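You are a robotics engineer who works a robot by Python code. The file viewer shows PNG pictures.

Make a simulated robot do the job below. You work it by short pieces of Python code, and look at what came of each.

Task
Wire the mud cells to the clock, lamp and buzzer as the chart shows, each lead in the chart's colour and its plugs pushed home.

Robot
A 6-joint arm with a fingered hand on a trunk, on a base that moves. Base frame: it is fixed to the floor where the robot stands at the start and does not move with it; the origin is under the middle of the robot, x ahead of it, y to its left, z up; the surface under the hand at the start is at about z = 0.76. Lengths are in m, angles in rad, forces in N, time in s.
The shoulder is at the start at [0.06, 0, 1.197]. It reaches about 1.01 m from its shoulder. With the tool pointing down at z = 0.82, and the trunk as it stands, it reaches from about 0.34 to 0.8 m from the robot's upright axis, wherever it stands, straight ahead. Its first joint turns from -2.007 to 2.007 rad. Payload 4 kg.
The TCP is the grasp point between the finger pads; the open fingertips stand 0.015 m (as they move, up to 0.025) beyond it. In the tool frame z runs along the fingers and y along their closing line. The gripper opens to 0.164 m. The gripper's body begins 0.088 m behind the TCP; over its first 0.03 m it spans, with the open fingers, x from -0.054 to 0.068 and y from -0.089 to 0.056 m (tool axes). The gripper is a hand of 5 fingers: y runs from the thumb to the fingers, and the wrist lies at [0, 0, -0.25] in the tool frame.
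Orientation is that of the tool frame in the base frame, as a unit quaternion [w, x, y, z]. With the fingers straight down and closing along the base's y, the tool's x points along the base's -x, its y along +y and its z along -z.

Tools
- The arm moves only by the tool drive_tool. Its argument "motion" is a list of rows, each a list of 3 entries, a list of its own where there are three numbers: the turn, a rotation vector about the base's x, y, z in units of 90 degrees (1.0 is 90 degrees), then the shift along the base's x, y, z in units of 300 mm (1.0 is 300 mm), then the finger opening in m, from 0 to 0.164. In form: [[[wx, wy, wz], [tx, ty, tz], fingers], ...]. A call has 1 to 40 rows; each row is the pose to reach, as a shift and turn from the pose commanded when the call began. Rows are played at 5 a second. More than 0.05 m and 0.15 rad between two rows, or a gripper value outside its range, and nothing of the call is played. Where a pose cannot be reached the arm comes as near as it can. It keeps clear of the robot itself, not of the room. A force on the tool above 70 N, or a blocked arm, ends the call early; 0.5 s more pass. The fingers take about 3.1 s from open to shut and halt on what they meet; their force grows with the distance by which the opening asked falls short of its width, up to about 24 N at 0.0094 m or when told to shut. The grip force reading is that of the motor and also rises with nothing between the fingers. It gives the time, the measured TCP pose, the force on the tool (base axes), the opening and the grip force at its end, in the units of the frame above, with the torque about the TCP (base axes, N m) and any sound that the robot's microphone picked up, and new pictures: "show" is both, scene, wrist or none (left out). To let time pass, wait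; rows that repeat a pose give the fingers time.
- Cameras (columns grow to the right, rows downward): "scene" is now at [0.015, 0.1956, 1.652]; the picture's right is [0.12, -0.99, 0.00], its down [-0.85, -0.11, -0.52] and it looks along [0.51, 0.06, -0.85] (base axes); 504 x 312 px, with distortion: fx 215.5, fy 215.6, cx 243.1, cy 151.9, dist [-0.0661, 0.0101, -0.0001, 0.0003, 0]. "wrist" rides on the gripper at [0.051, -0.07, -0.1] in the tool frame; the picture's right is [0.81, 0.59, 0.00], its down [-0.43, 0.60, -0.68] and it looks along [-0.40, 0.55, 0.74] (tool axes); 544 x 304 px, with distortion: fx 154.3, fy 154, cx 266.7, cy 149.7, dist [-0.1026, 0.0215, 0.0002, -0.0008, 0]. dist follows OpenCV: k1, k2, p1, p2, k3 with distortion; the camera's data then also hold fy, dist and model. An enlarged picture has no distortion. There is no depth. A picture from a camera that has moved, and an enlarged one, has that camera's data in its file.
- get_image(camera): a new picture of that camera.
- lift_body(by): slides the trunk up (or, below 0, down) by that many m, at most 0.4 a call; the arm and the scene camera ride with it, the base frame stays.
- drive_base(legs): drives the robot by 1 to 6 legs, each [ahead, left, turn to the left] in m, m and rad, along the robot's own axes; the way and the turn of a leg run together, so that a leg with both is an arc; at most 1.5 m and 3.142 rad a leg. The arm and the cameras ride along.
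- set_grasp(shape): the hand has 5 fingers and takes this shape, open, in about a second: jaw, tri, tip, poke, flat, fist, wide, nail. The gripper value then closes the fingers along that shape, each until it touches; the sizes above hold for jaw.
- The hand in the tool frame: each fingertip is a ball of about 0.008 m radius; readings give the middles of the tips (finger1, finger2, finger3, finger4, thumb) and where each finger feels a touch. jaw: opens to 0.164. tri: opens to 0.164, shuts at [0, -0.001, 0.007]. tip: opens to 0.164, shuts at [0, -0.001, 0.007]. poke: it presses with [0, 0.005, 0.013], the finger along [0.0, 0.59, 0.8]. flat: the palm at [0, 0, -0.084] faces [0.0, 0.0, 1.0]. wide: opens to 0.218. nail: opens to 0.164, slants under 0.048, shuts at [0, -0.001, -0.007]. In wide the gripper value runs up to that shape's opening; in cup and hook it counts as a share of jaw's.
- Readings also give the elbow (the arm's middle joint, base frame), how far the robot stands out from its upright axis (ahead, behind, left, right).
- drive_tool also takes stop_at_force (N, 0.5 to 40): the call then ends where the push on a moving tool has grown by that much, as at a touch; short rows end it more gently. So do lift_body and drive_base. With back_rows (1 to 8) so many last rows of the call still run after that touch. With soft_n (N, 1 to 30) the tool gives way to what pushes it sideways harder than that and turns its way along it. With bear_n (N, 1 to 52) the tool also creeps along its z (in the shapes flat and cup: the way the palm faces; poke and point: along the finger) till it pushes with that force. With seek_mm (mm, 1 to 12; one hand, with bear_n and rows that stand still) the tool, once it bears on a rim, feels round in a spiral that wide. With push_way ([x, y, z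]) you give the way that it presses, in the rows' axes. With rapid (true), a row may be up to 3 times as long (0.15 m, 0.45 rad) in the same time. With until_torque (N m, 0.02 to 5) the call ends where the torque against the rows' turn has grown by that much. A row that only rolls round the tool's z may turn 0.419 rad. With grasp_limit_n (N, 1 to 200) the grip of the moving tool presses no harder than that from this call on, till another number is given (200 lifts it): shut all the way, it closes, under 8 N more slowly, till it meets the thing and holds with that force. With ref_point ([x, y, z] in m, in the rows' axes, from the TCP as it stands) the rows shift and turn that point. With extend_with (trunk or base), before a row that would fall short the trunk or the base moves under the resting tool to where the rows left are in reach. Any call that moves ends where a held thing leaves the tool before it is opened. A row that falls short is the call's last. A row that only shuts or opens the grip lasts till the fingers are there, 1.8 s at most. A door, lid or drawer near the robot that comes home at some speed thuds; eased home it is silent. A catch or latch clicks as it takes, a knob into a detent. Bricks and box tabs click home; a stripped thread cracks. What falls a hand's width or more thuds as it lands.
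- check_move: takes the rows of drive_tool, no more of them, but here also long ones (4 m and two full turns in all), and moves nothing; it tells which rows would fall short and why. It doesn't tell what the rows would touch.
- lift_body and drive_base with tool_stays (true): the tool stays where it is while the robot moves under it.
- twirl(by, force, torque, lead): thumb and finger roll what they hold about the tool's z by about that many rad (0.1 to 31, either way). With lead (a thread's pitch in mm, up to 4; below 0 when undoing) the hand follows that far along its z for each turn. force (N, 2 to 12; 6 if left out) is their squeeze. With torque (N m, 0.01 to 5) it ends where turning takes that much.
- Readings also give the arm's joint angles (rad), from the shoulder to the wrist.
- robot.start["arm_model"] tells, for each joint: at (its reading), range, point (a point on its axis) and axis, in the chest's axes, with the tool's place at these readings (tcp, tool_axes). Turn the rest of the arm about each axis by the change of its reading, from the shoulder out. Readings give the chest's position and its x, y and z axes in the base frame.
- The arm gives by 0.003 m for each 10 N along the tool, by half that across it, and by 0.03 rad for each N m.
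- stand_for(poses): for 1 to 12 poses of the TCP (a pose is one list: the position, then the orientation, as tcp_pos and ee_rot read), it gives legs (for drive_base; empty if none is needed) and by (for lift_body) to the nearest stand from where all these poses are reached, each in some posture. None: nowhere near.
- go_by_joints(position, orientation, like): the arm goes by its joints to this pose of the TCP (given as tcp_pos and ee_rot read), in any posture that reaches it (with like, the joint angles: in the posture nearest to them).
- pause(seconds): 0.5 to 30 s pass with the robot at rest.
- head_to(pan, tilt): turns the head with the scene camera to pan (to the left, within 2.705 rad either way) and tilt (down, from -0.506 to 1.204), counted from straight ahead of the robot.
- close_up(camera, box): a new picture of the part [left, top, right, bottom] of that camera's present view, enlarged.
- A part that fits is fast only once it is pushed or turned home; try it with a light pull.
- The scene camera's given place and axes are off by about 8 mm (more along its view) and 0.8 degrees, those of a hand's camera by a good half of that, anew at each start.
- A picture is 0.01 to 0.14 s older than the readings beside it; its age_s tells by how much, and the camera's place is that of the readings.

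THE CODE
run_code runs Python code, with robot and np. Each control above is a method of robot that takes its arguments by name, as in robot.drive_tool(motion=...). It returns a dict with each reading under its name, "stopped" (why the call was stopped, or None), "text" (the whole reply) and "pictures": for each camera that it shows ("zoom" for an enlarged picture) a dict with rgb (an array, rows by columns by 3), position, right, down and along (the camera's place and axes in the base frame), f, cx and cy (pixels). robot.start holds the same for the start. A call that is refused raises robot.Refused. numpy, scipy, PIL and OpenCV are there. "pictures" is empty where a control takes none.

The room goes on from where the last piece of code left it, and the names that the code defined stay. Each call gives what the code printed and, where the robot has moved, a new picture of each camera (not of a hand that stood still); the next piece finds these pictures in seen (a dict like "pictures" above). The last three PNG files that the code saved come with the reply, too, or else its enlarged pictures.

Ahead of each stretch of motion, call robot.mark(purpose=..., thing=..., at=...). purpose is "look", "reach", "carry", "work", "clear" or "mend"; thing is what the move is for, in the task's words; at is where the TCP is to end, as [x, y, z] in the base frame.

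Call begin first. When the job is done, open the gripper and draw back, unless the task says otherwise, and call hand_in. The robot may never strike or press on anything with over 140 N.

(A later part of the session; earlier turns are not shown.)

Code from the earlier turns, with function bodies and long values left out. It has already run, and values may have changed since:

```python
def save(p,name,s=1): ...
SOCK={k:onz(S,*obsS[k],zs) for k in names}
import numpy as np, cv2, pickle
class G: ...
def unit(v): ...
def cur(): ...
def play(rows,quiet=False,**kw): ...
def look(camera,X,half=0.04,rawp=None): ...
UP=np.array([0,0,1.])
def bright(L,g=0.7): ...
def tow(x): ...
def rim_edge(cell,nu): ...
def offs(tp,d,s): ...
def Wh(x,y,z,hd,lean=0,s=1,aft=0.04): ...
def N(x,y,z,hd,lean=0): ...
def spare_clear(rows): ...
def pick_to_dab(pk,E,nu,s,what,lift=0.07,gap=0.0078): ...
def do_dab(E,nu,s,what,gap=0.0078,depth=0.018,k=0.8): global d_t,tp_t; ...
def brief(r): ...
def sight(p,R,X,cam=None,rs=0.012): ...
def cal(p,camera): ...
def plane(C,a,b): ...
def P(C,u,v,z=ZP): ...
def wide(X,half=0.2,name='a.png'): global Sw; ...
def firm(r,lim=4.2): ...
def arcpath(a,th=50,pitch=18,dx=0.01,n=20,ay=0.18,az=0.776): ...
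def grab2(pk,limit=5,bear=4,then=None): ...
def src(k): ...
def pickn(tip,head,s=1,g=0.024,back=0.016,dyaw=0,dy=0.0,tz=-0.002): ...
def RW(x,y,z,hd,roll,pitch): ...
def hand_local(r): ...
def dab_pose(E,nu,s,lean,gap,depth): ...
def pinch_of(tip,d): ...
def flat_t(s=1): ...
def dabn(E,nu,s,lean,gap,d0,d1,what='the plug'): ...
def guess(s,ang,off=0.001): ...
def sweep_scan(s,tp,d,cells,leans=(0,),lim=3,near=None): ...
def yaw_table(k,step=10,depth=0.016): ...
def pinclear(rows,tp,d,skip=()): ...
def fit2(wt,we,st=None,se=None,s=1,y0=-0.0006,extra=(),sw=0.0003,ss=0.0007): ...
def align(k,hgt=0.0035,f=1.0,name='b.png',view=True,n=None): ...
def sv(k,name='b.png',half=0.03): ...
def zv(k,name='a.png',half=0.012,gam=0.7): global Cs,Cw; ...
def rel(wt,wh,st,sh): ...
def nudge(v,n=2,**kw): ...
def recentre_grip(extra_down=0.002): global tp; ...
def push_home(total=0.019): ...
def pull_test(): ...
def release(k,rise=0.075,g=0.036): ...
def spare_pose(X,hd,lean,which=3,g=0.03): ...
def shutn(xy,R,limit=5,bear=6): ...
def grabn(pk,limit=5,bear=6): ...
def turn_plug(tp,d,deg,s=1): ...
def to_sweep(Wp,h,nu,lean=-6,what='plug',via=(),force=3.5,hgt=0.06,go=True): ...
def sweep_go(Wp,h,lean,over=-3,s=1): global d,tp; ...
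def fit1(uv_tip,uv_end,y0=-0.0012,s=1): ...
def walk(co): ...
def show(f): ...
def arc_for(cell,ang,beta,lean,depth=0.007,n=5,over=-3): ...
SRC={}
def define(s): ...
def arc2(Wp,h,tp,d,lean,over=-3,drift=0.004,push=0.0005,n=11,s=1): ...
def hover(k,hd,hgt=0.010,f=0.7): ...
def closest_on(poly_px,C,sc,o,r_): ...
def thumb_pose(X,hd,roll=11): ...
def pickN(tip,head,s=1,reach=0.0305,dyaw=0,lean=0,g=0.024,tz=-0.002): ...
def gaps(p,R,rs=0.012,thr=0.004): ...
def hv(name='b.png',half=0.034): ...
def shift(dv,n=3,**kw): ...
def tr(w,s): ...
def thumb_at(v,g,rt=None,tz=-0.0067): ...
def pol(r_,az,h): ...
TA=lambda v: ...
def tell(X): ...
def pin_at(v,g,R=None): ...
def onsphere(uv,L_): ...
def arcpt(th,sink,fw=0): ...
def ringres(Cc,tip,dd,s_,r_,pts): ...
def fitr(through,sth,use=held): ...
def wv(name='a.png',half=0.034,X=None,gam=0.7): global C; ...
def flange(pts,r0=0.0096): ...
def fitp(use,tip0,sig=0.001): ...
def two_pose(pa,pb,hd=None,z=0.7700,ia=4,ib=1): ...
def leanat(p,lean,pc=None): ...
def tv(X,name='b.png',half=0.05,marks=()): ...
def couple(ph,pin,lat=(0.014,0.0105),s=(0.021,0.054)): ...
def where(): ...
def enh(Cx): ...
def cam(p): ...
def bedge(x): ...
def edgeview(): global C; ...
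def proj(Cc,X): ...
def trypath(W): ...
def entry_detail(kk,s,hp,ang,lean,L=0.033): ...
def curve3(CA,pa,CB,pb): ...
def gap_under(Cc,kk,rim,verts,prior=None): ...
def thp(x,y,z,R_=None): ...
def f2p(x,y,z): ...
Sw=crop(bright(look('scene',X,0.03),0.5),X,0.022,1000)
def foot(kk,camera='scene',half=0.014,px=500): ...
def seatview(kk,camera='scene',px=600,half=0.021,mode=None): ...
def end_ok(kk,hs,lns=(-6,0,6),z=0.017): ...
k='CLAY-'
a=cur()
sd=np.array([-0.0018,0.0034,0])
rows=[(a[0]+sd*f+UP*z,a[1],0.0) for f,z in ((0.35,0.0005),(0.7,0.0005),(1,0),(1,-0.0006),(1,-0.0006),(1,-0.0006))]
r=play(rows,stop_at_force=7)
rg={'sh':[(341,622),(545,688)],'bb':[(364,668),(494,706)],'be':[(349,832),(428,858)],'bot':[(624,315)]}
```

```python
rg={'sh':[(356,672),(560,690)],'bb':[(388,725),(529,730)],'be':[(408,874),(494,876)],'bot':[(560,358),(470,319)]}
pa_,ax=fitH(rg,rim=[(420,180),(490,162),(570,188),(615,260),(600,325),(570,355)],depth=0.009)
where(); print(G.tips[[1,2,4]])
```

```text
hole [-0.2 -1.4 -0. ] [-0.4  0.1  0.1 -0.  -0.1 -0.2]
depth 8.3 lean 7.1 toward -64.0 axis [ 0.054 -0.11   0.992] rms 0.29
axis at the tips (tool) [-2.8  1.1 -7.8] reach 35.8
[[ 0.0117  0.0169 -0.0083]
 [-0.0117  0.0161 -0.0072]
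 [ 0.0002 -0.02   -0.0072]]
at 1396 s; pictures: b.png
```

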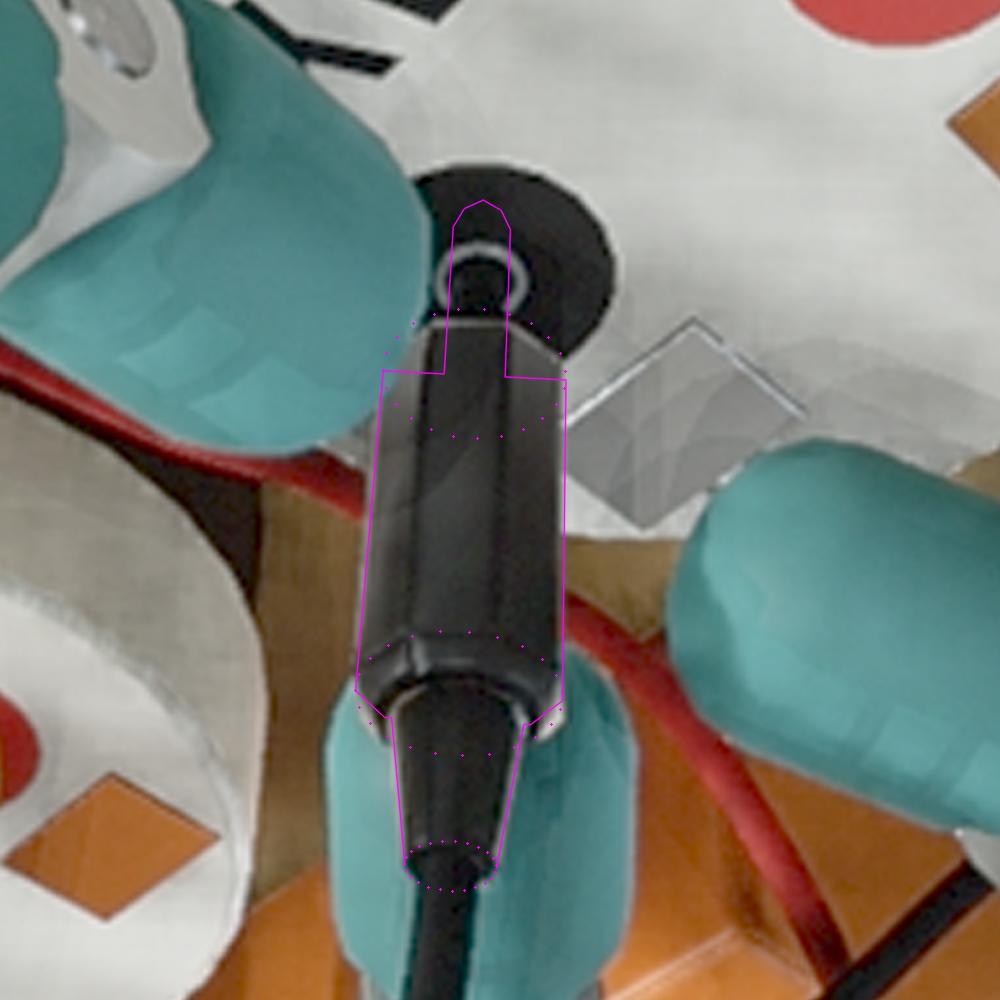

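```python
finish2(0.0)
```

```text
axis at the tips (tool) [-2.8  1.1 -7.8] reach 35.8
1398.0  tcp [0.5948, 0.3134, 0.8418] F [-1.6, 1.4, 0.2] gap 0.0075 7.8 touch [None, [0.0038, 0.0066, -0.0072], [-0.0033, 0.0048, -0.0084], None, [0.0022, -0.0064, -0.0048]]  j [0.06, 0.48, 1.84, -0.0, 0.82, 0.15]
    off target mm [-0.9 -1.1  0.3] deg [-0.18 -0.14  0.07]
   to the axis [-1.3  3.1  0. ]
1399.2  tcp [0.5951, 0.3164, 0.8392] F [0.2, -0.7, 0.9] gap 0.0075 7.8 touch [None, [0.0046, 0.0055, -0.0084], [-0.0032, 0.0056, -0.0076], None, [0.0015, -0.0061, -0.0069]]  j [0.06, 0.48, 1.85, -0.0, 0.81, 0.15]
    off target mm [ 0.7 -1.3  0.7] deg [-0.11 -0.23  0.07]
    True [[0.0085, 0.0114, -0.0084], [-0.0064, 0.0091, -0.0081], [0.0005, -0.0114, -0.0074]]
1401.0  tcp [0.5939, 0.3158, 0.8311] F [-2.1, -1.2, 11.2] gap 0.008 20.5 touch [None, [0.0032, 0.006, -0.0064], [-0.0026, 0.0057, -0.004], [-0.0878, -0.0235, 0.009], [0.0009, -0.0056, -0.0043]] HEARD snap j [0.05, 0.5, 1.85, -0.0, 0.79, 0.16]
    off target mm [-0.5 -1.9  5. ] deg [-0.27 -0.22 -0.02]
   tips over the socket [ 4.5 18.1 18.3  4.4 17.8] None
   heard snap
at 1401 s; pictures: scene, wrist, a.png
```

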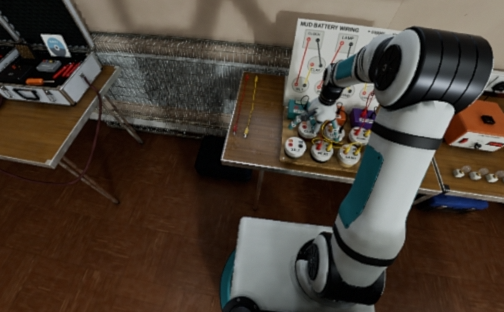

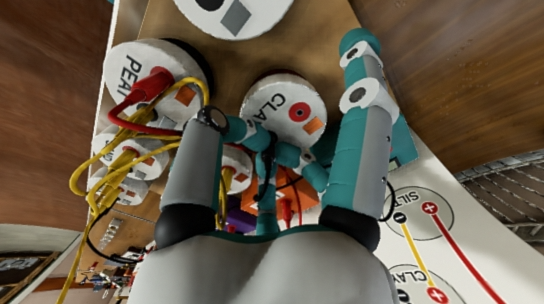

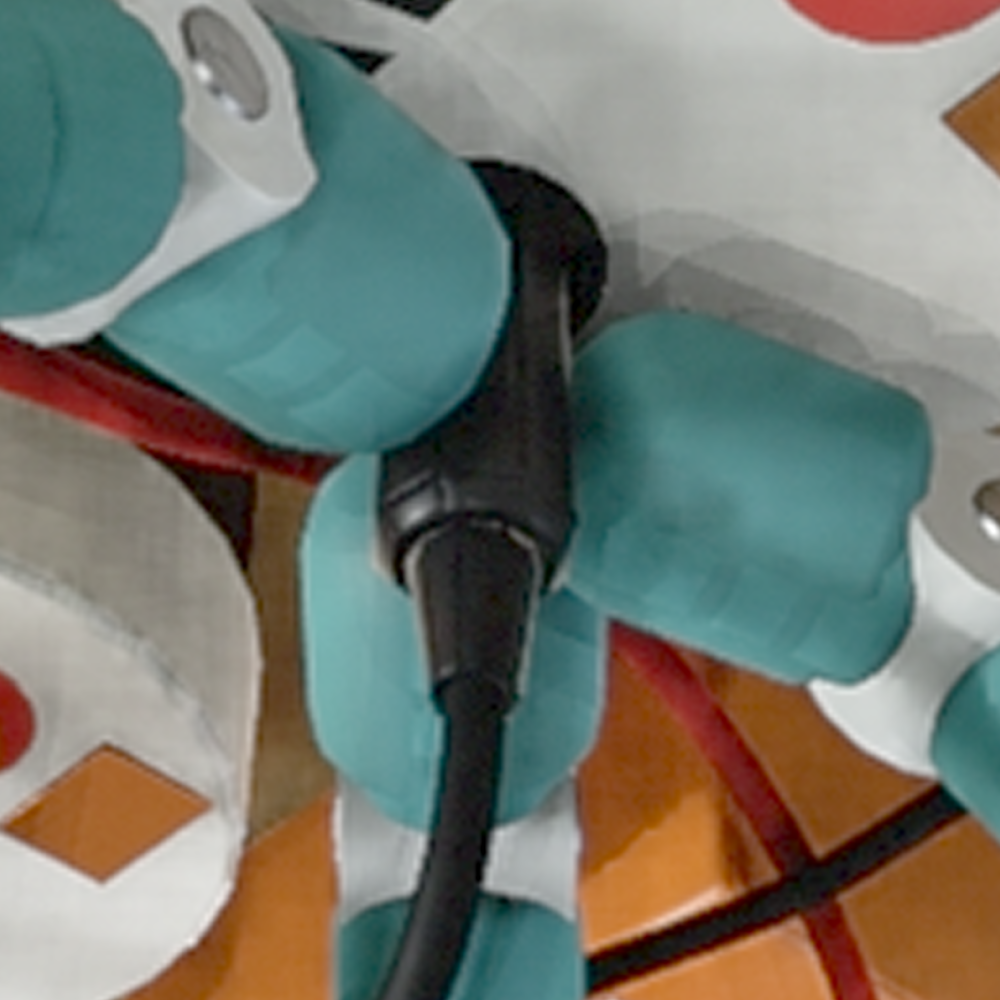

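```python
show(seatview)
print(tow(G.tips[3]), tow(np.array([-0.0878,-0.0235,0.009])))
rg={'sh':[(380,520),(577,520)],'bb':[(407,570),(541,575)],'be':[(434,700),(516,704)]}
pa_,ax=fitH(rg,rim=[(470,159),(520,167),(575,200),(606,255),(600,300),(580,330)],depth=0.018)
```

```text
def seatview (kk, camera='scene', px=600, half=0.021, mode=None) : X=(SOCK[kk]+(UP*0.018)); L=look(camera,X,0.025); acc=L['rgb'].astype(float); L142: for range(3); i=it; acc=(acc+=look(camera,X,0.025)['rgb']); >L142; L186: L['rgb']=(acc/4).astype(np.uint8); c=crop(L,X,half,px); im=c['rgb'].astype(float); g=gaussian_filter(im,(2, 2, 0)); v=(c['position']-SOCK[kk]); az=np.degrees(np.arctan2(v[1],v[0])); MAKE_FUNCTION; SET_FUNCTION_ATTRIBUTE; SET_FUNCTION_ATTRIBUTE; ring=<code>; best=None; L552: for np.arange(-3,3.01,0.2); dx=it; L604: for np.arange(-3,3.01,0.2); dy=it; H=(SOCK[kk]+(np.array([dx,dy,0])/1000)); a_=ring(H,0.0088,n=14); b_=ring(H,0.0098,n=14); MAKE_FUNCTION; SET_FUNCTION_ATTRIBUTE; s=<code>(range(3)()); if_none best>L804; if_true (s(>)best[0])>L804; >L604; L804: best=(s,H); >L604; L816: (a_,b_,g); >L552; L824: sum; H=best[1]; if_false (mode(==)'k')>L914; im=((np.clip((im/80),0,1)**0.7)*255); L914: im=np.ascontiguousarray(im.astype(np.uint8)); L1032: for ring(H,0.0093); q=it; cv2.circle(im,(int(q[0]),int(q[1])),1,(0, 255, 0),-1); >L1032; L1144: L1152: for ('bot', 'bb', 'be'); nm=it; U=RING[nm]; s_=U0; r_=U1; L1246: for ring((H+(UP*(s_-RING['bot'][0]))),r_,span=80,n=9); q=it; cv2.circle(im,(int(q[0]),int(q[1])),2,(0, 255, 255),-1); >L1246; L1358: >L1152; L1366: cv2.putText(im,(kk+(' %.1f px/mm'%np.linalg.norm((proj(c,(H+(UP*0.03)))-proj(c,(H+(UP*0.029))))))),(5, 25),0,0.8,(255, 0, 255),2); return im

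[0.5463 0.2345 0.8254] [0.5527 0.2348 0.8223]
hole [-0.3 -2.1 -0. ] [ 0.1  0.  -0.1  0.   0.   0. ]
depth 18.9 lean 2.4 toward -39.0 axis [ 0.033 -0.027  0.999] rms 0.29
at 1401 s; pictures: b.png
```

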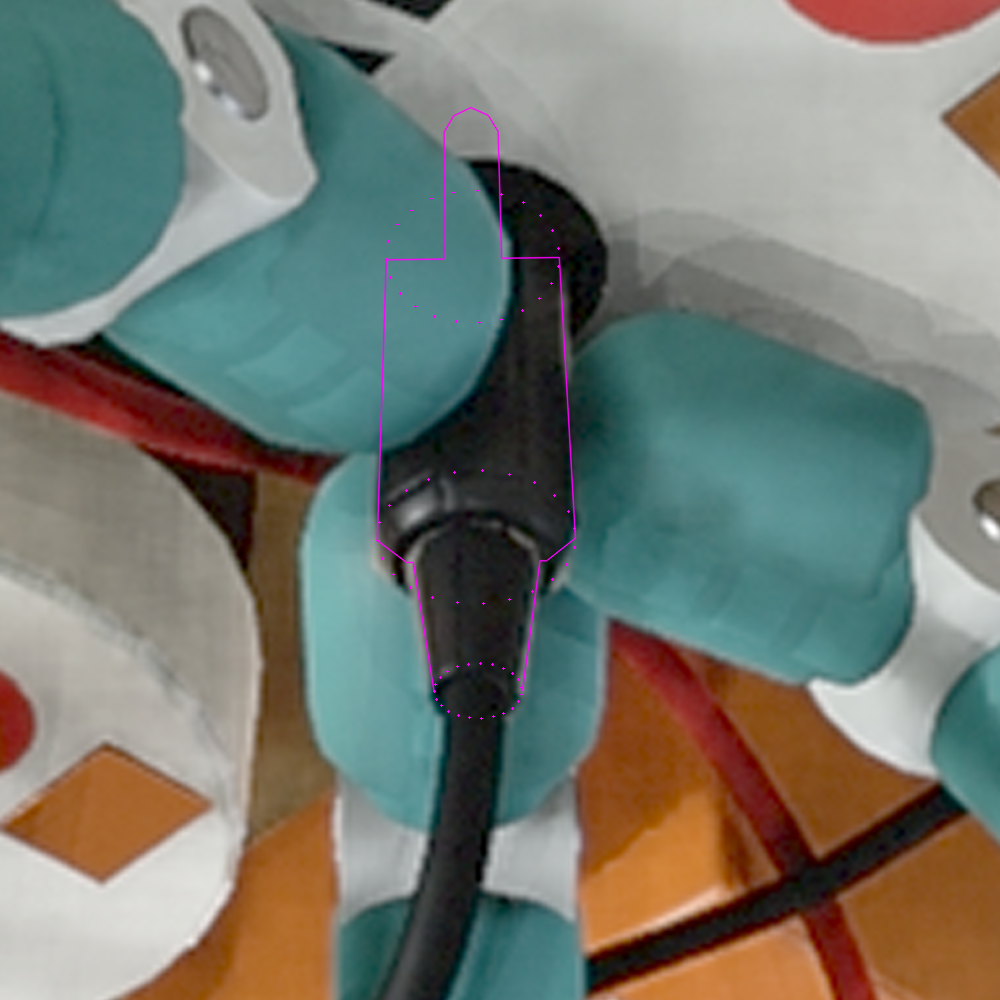

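```python
pull3(want=1.0,first=0.5); print(G.p, G.r['touch'])
```

```text
pull (up, Fz, rose) [(5.6, -0.0, -1.3), (6.6, -0.2, -1.2), (7.6, 0.0, -0.8), (8.6, -0.9, 1.3), (9.6, -1.0, 3.9)] None
[0.5945 0.3163 0.8361] [None, [0.0032, 0.0066, -0.0075], [-0.0029, 0.0063, -0.0054], None, [0.0012, -0.0064, -0.0054]]
at 1405 s; pictures: scene, wrist
```

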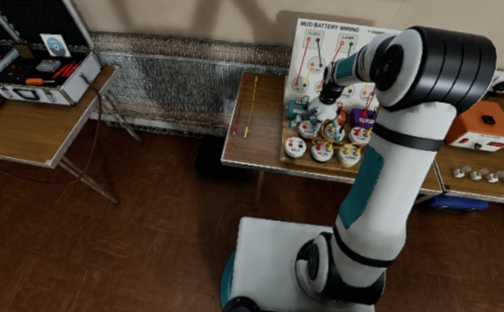

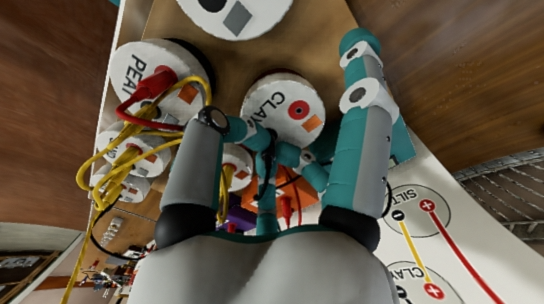

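```python
r=press(0.0095,lean=3.5,grip=20,stop=16);print(r.get('heard'));big(0.5)
```

```text
1407.0  tcp [0.5955, 0.3166, 0.8322] F [-2.3, -1.4, 8.5] gap 0.0079 19.9 touch [None, [0.0027, 0.0067, -0.0049], [-0.0023, 0.0057, -0.0051], None, [0.0006, -0.0056, -0.0051]]  j [0.02, 0.5, 1.84, -0.09, 0.81, 0.25]
    off target mm [ 1.2 -0.6  6. ] deg [-0.27 -0.17 -0.01]
   tips over the socket [ 0.2 18.8 20.7 12.4 19.3] None
None
at 1407 s; pictures: scene, wrist, a.png
```

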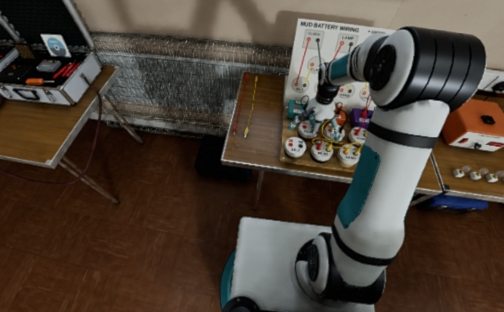

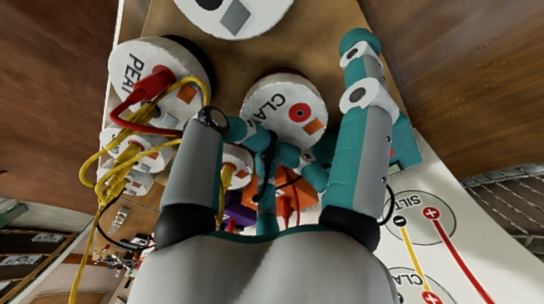

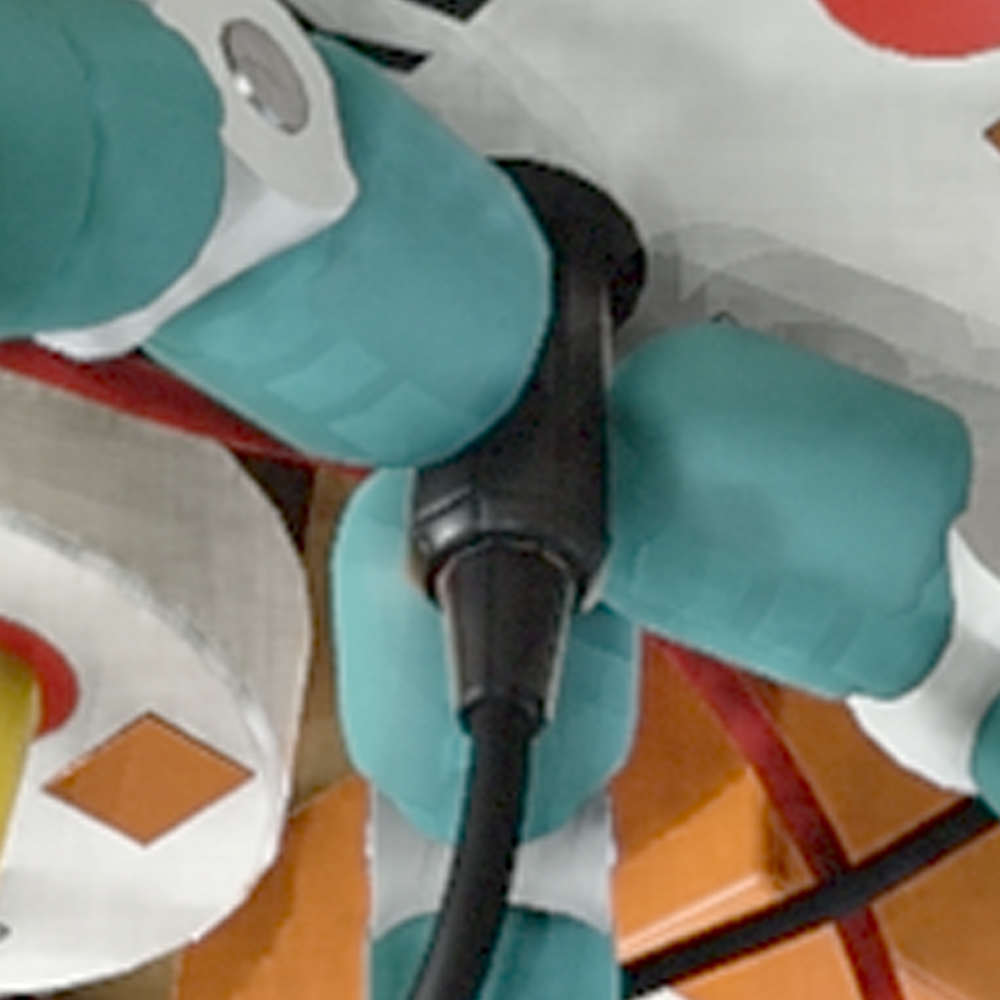

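```python
rg={'sh':[(413,540),(611,545)],'bb':[(440,590),(574,595)],'be':[(461,724),(544,728)]}
pa_,ax=fitH(rg,rim=[(500,159),(550,164),(610,198),(644,250),(640,295),(618,326)],depth=0.018)
```

```text
hole [ 0.8 -1.7 -0. ] [-0.1  0.  -0.1  0.1  0.  -0.1]
depth 18.2 lean 4.3 toward -15.0 axis [ 0.073 -0.019  0.997] rms 0.41
at 1407 s; pictures: b.png
```

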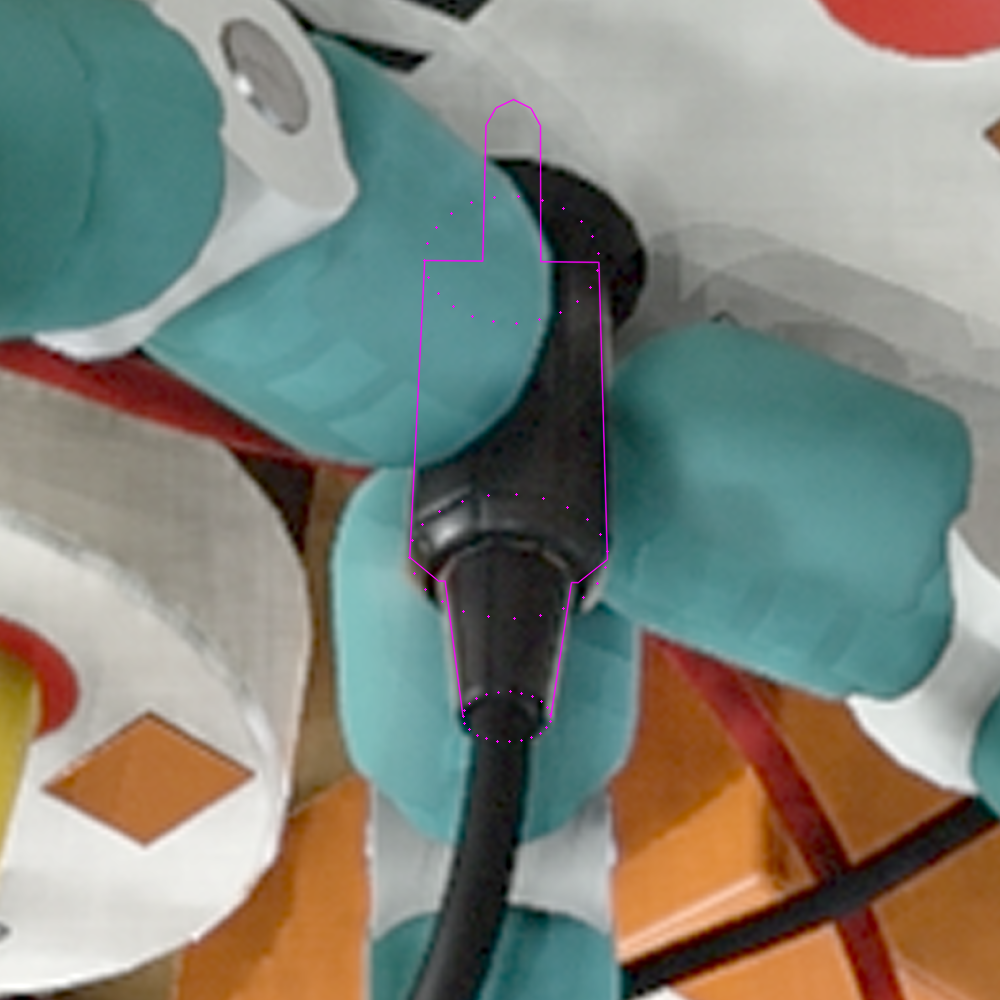

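```python
a=cur()
robot.mark(purpose='work',thing='push the plug home in CLAY−',at=[float(v) for v in G.p])
rows=[(a[0]+np.array([-0.0008,-0.0006,0])*min(1,2*f)-UP*0.003*f,a[1],0.0) for f in (0.5,1,1,1)]
r=play(rows);print(r.get('mean force'),r.get('heard'));big(0.5)
```

```text
1407.9  tcp [0.5945, 0.3156, 0.8307] F [-1.6, 0.7, 12.3] gap 0.0084 20.0 touch [None, [0.003, 0.0061, -0.0039], [-0.003, 0.0068, -0.0048], None, [0.0005, -0.006, -0.0044]]  j [0.02, 0.5, 1.84, -0.09, 0.8, 0.25]
    off target mm [ 1.  -1.   7.5] deg [-0.28 -0.33 -0.01]
[-0.89, 0.79, 12.49] None
at 1408 s; pictures: scene, wrist, a.png
```

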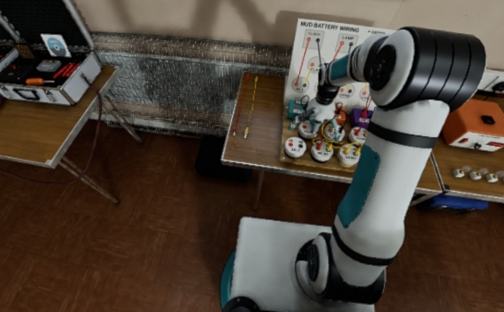

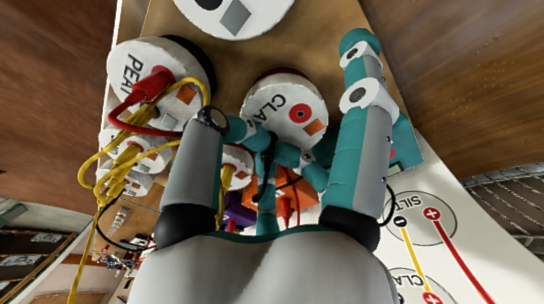

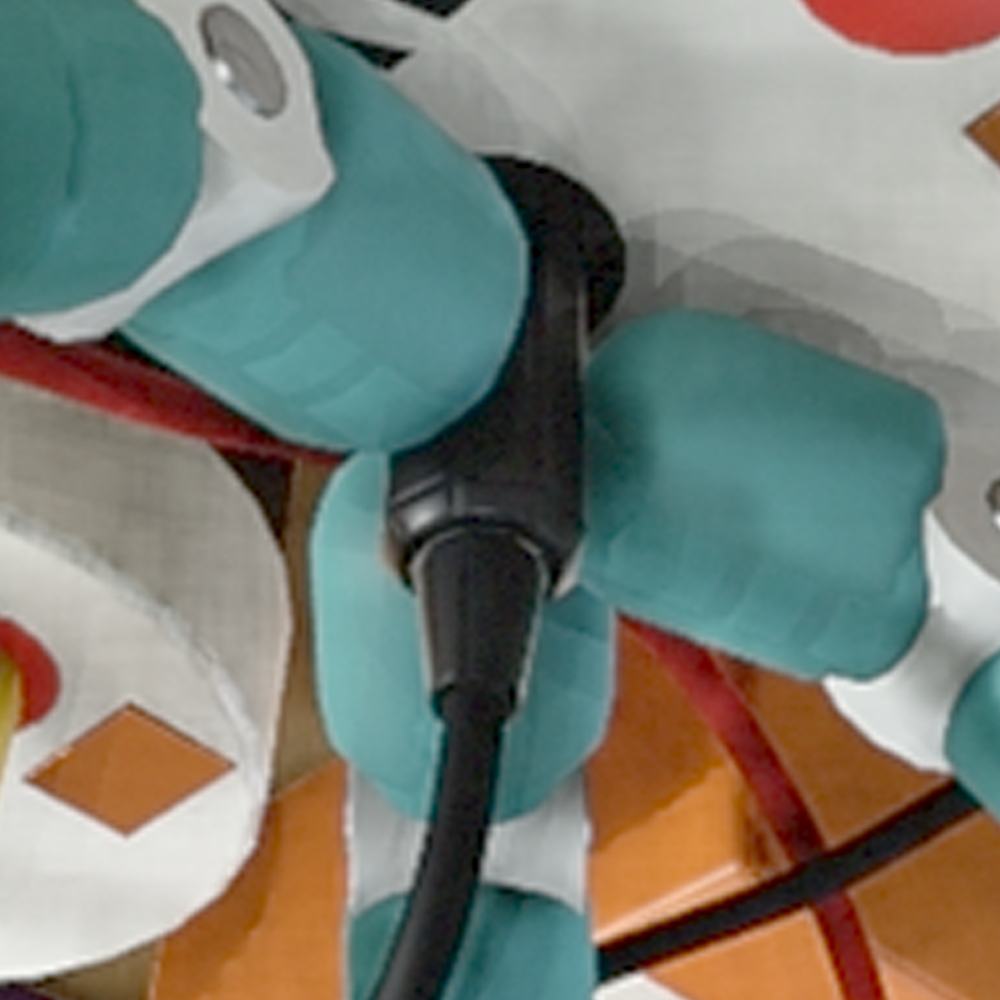

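```python
rg={'sh':[(387,525),(586,528)],'bb':[(413,575),(550,580)],'be':[(433,706),(515,710)]}
pa_,ax=fitH(rg,rim=[(485,155),(535,162),(595,198),(624,250),(618,295),(594,328)],depth=0.018)
save(bright(look('wrist',tow(np.array([0,0.01,-0.02])),0.11),0.6)['rgb'],'b.png')
wide(SOCK[k]+np.array([0.04,0,0.03]),0.11,'a.png')
```

```text
hole [-0.1 -2.4 -0. ] [ 0.   0.  -0.1  0.  -0.   0. ]
depth 17.9 lean 1.4 toward 38.0 axis [0.019 0.015 1.   ] rms 0.43
at 1408 s; pictures: b.png, a.png
```

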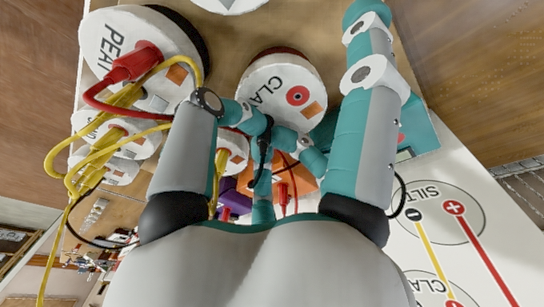

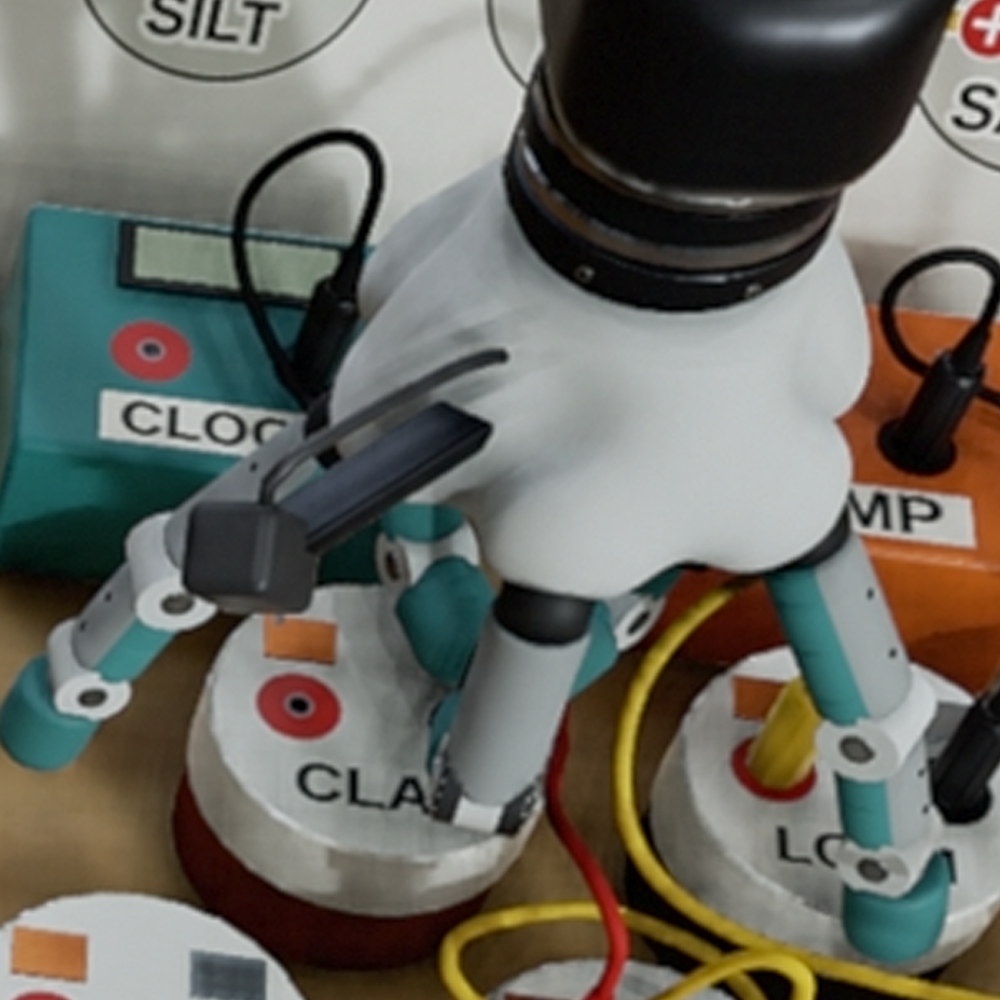

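```python
leave([(0,0,0.03),(0,0.002,0.07),(-0.003,0.015,0.125)],g=0.03)
wide(SOCK[k]+np.array([0.04,0,0.04]),0.11,'a.png')
```

```text
[(27.5, 'plug SAND+', 'spare3', 0), (29.2, 'plug LOAM+', 'fin2', 0), (30.6, 'CLAY', 'tip1', 0)]
1415.5  tcp [0.5907, 0.3314, 0.9525] F [-0.5, -0.4, -0.7] gap 0.0298 0.0 touch None  j [0.03, 0.31, 1.78, -0.0, 1.06, 0.18]
    off target mm [ 0.2 -0.2 -0.6] deg [-0.2   0.43  0.01]
at 1416 s; pictures: scene, wrist, a.png
```

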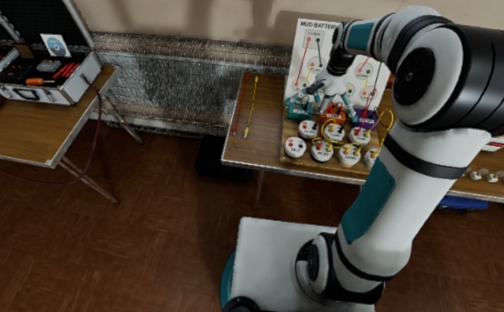

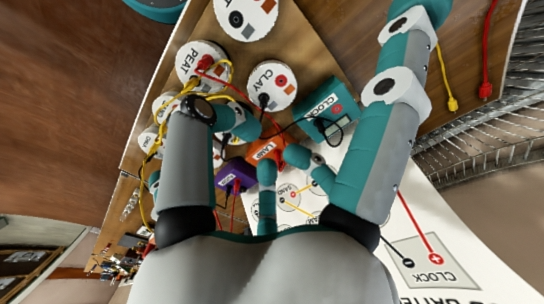

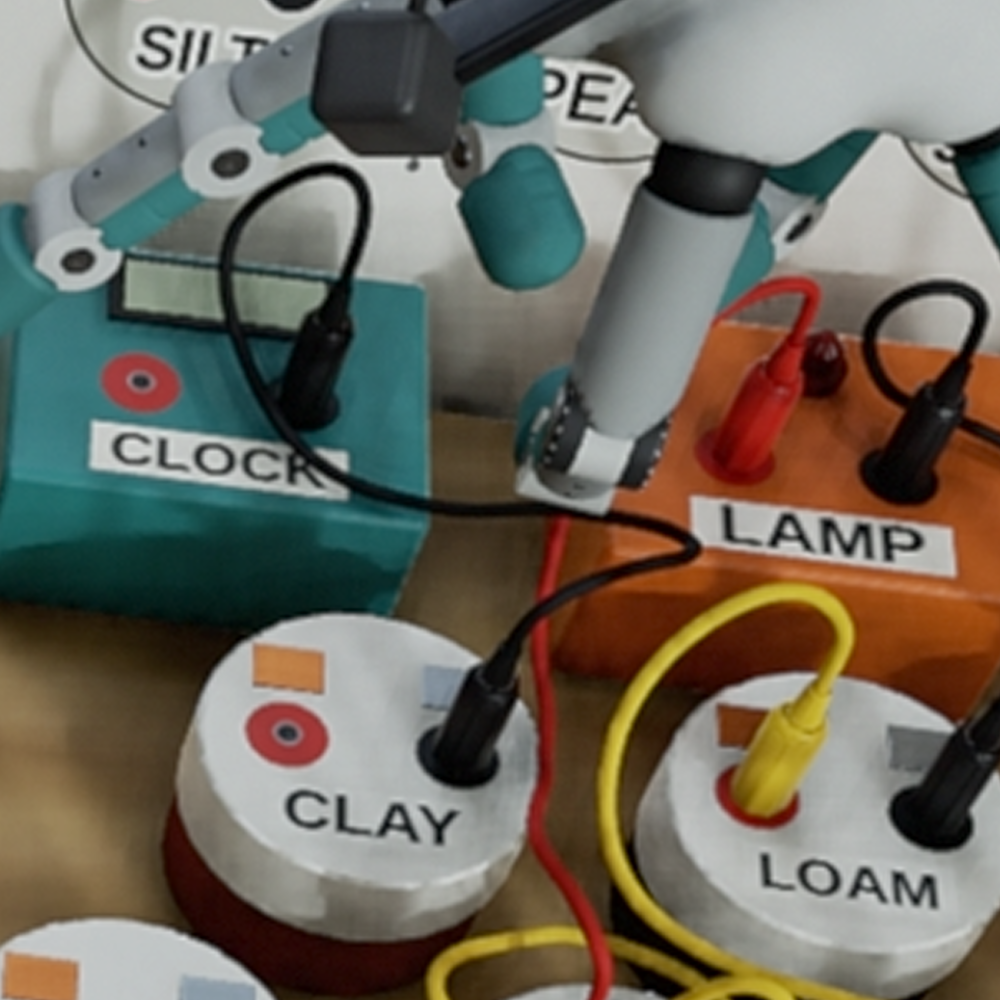

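```python
save(np.hstack([seatview('CLAY-',mode='k'),seatview('CLOCK-',mode='k'),seatview('LOAM+')]),'a.png')
wide(np.array([0.6,0.58,0.765]),0.12,'b.png')
```

```text
at 1416 s; pictures: a.png, b.png
```

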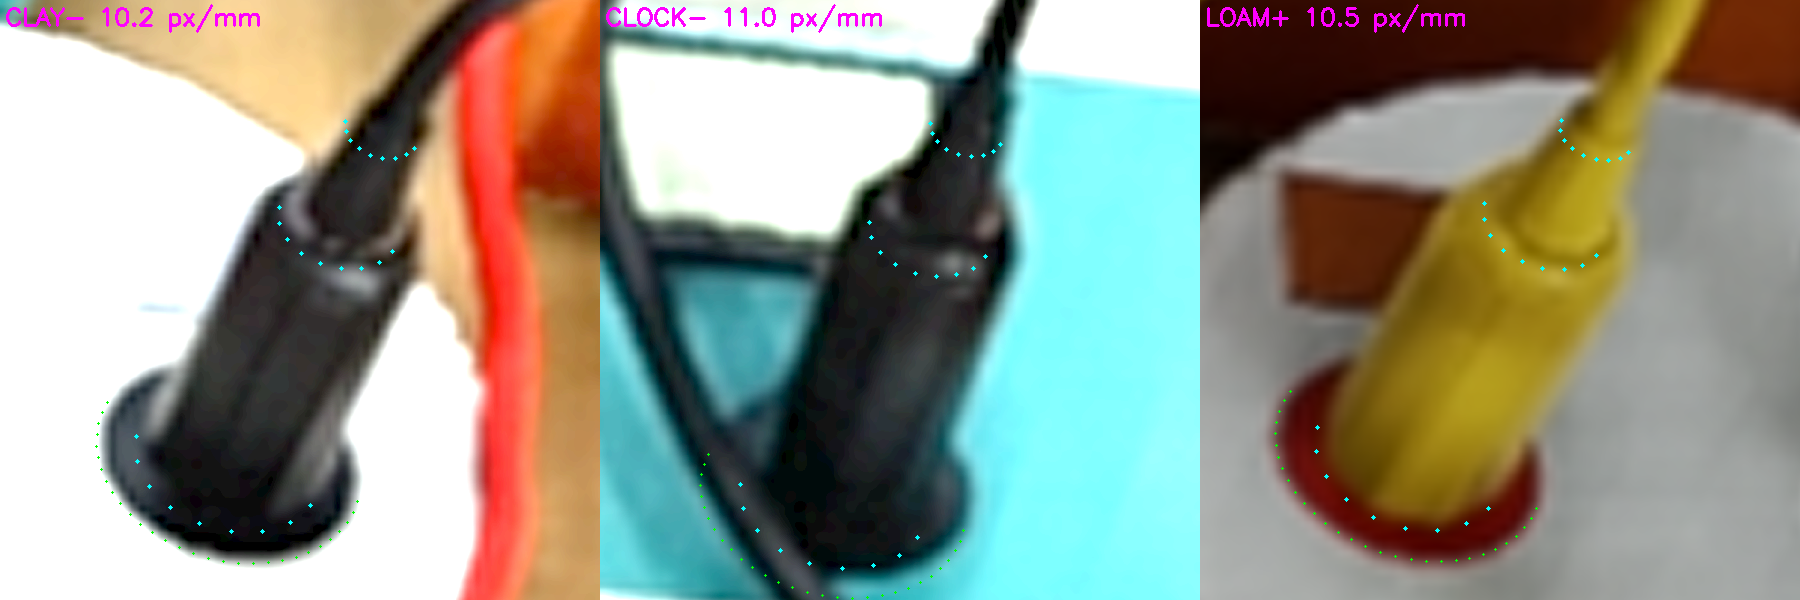

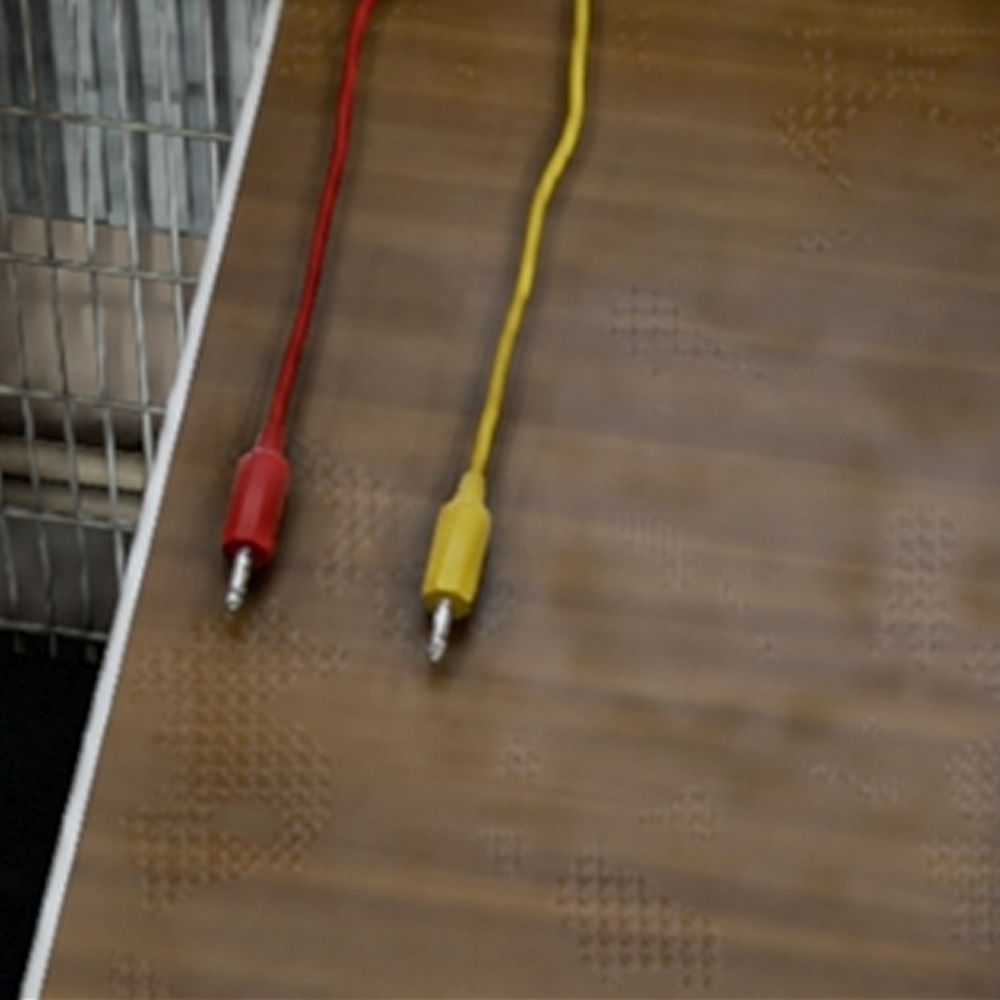

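```python
for nm,(t_,e_) in {'Y':((435,660),(476,474)),'R':((232,609),(274,428))}.items():
    a_=P(Sw,*t_,0.7665);b_=P(Sw,*e_,0.7665);print(nm,a_.round(4),b_.round(4),np.linalg.norm(a_-b_).round(4),np.degrees(np.arctan2(*(a_-b_)[1::-1])).round(1))
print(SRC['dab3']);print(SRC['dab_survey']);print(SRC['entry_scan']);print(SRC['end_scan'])
try: show(rim_edge)
except Exception as ex: print(ex)
wide(np.array([0.75,0.55,0.765]),0.22,'b.png')
```

```text
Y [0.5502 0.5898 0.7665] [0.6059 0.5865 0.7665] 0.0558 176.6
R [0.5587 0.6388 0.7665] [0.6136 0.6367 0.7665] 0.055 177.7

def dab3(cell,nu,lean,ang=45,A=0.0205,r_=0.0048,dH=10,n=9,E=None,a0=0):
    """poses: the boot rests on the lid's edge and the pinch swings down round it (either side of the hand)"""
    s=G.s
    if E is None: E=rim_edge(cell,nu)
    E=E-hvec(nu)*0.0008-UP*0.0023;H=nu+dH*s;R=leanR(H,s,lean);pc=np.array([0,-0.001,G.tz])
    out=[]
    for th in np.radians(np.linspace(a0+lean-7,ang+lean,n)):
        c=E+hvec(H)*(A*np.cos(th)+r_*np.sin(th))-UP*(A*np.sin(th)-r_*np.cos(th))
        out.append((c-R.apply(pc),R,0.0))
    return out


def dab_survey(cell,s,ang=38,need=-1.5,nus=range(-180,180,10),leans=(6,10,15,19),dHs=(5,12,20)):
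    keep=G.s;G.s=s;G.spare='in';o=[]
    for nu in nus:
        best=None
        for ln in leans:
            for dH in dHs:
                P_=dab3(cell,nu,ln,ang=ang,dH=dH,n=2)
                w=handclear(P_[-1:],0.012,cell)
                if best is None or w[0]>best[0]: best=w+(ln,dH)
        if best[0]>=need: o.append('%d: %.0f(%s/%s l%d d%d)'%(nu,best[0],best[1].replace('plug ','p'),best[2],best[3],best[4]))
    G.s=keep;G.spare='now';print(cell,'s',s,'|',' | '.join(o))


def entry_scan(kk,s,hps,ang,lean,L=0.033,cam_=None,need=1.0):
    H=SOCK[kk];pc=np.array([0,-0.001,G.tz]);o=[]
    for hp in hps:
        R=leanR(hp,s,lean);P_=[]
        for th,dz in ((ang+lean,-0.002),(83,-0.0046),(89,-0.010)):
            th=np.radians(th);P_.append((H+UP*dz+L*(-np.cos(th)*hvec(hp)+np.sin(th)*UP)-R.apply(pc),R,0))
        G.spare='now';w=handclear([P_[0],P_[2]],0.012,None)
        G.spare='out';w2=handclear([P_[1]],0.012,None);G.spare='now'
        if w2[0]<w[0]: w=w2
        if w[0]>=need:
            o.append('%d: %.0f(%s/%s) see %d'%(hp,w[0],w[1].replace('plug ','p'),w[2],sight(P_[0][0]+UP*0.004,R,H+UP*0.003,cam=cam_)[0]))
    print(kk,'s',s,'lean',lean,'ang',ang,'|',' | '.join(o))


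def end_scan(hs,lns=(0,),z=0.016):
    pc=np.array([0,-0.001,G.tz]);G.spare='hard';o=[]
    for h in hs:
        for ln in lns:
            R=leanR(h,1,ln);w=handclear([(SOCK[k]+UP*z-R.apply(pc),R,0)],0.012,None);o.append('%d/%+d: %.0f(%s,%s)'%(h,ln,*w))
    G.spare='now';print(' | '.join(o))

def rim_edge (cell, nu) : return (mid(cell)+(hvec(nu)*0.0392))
at 1416 s; pictures: b.png
```

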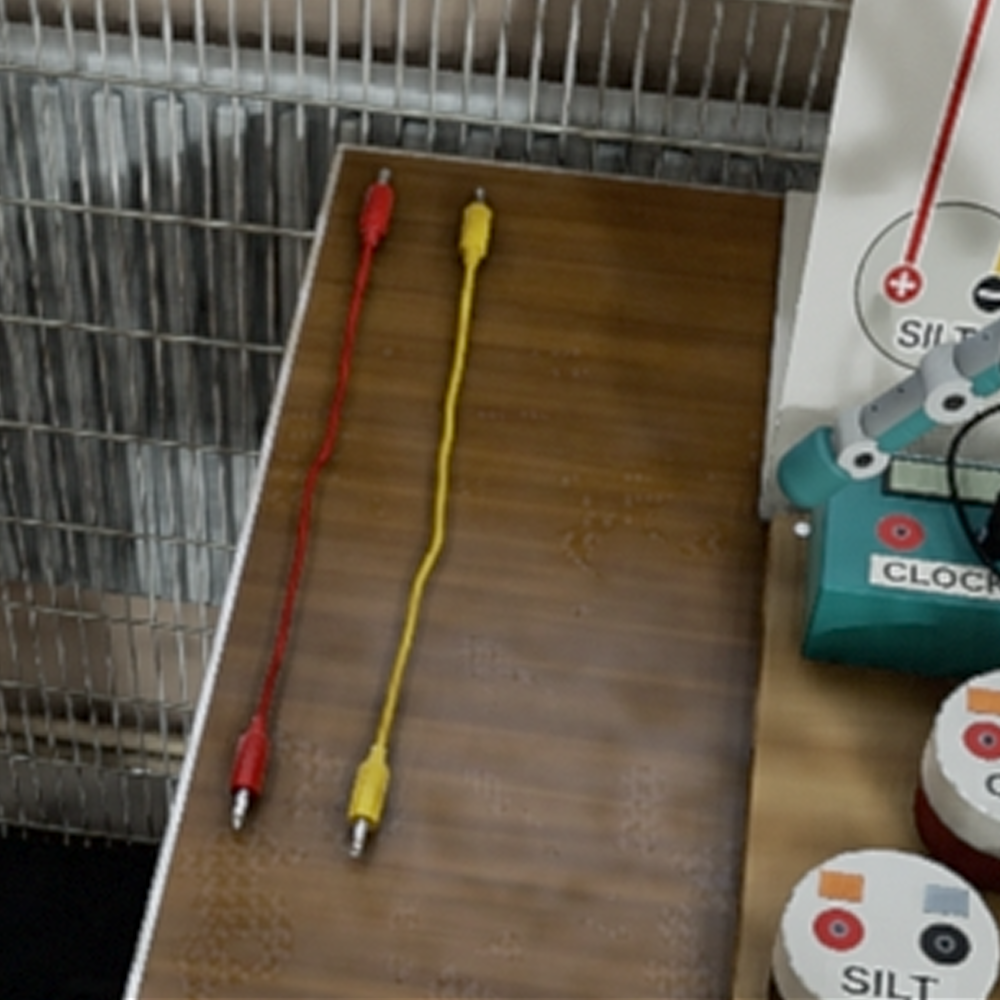

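```python
print(G.done)
k='CLAY+'
for ln,an in ((16,45),(20,45),(10,45),(24,40)):
    entry_scan('CLAY+',1,range(-180,180,6),an,ln,need=0.5)
end_scan(range(40,130,6),(0,4))
dab_survey('SILT',1,ang=47,need=2,leans=(15,20),dHs=(5,11))
```

```text
['LOAM-', 'LAMP-', 'SAND+', 'SAND-', 'LOAM+', 'OCHRE+', 'BUZZER+', 'OCHRE-', 'CHALK+', 'CHALK-', 'BUZZER-', 'PEAT+', 'PEAT-', 'LAMP+', 'CLOCK-', 'CLAY-']
CLAY+ s 1 lean 16 ang 45 | -138: 5(PEAT/spare0) see -9 | -84: 8(LOAM/spare0) see -3 | -78: 2(LAMP/spare0) see -2 | 84: 2(pCLAY-/tip2) see 7 | 90: 4(pCLAY-/tip2) see 12 | 96: 2(pLOAM+/spare3) see 8
CLAY+ s 1 lean 20 ang 45 | -138: 5(PEAT/spare0) see -7 | -84: 8(LOAM/spare0) see -2 | -78: 2(LAMP/spare0) see -3 | 78: 1(pCLAY-/tip2) see -2 | 84: 3(pCLAY-/tip2) see 3 | 90: 6(pCLAY-/tip2) see 8 | 96: 4(pLOAM+/spare3) see 13
CLAY+ s 1 lean 10 ang 45 | -138: 5(PEAT/spare0) see -3 | -84: 8(LOAM/spare0) see -5 | -78: 7(LAMP/spare0) see -5 | -72: 1(LAMP/spare0) see -4 | 90: 2(pCLAY-/tip2) see 9 | 96: 1(pLOAM+/spare3) see -1
CLAY+ s 1 lean 24 ang 40 | -138: 5(PEAT/spare0) see -4 | -84: 8(LOAM/spare0) see -3 | -78: 3(LAMP/spare0) see -3 | 78: 1(pCLAY-/tip2) see -4 | 84: 3(pCLAY-/tip2) see 1 | 90: 5(pCLAY-/tip2) see 6 | 96: 8(pCLAY-/tip2) see 10 | 102: 3(pLOAM+/spare3) see 11 | 108: 1(SILT/spare0) see 3
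40/+0: -11(plug CLAY-,fin2) | 40/+4: -11(plug CLAY-,fin2) | 46/+0: -7(plug CLAY-,fin2) | 46/+4: -7(plug CLAY-,fin2) | 52/+0: -4(PEAT,spare3) | 52/+4: -3(plug CLAY-,fin2) | 58/+0: -4(PEAT,spare3) | 58/+4: 1(plug CLAY-,fin2) | 64/+0: -4(PEAT,spare3) | 64/+4: 2(PEAT,spare3) | 70/+0: -4(PEAT,spare3) | 70/+4: 2(PEAT,spare3) | 76/+0: 4(PEAT,spare3) | 76/+4: 7(CLAY,tip1) | 82/+0: 4(LOAM,spare3) | 82/+4: 7(CLAY,tip1) | 88/+0: -3(LOAM,spare3) | 88/+4: 2(LOAM,spare3) | 94/+0: -4(LOAM,spare3) | 94/+4: 2(LOAM,spare3) | 100/+0: -4(LOAM,spare3) | 100/+4: -3(plug LOAM+,spare3) | 106/+0: -6(plug LOAM+,spare3) | 106/+4: -6(plug LOAM+,spare3) | 112/+0: -4(LOAM,spare3) | 112/+4: -0(plug LOAM+,spare3) | 118/+0: -4(LOAM,spare3) | 118/+4: -8(SILT,spare0) | 124/+0: -4(SILT,spare0) | 124/+4: -10(SILT,spare0)
SILT s 1 |
at 1416 s; pictures: none, as the robot has not moved
```

```python
approach((0.549,0.589,0.7665),177,[((0.587,0.42,0.96),112),((0.582,0.53,0.915),158)],'yellow lead, near plug',s=1,reach=0.031,va=0.145)
```

```text
17 0.0 [0.04, 0.05, 0.01, 0.0, 0.05, 0.1] (np.float64(0.76), np.float64(1.07)) (np.float64(-1.07), np.float64(0.14)) [(16.0, 'table', 'tip1', 16), (86.7, 'plug CLAY-', 'spare3', 6), (86.7, 'plug CLOCK-', 'spare3', 8), (87.0, 'SILT', 'cam', 16)] | at the pick: t/spare0 2.2,t/fin1 5.2,t/tip1 0.0,t/fin2 5.2,t/tip2 0.0,t/spare3 2.2,t/fin4 5.2,t/tip4 0.0
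1419.4  tcp [0.5803, 0.5877, 0.7771] F [-0.6, 0.3, -0.5] gap 0.026 0.0 touch None  j [-0.45, 0.68, 1.7, -0.0, 0.76, -1.07]
    off target mm [ 0.3 -0.9 -0.1] deg [-0.11  0.    0.02]
at 1419 s; pictures: scene, wrist, b.png
```

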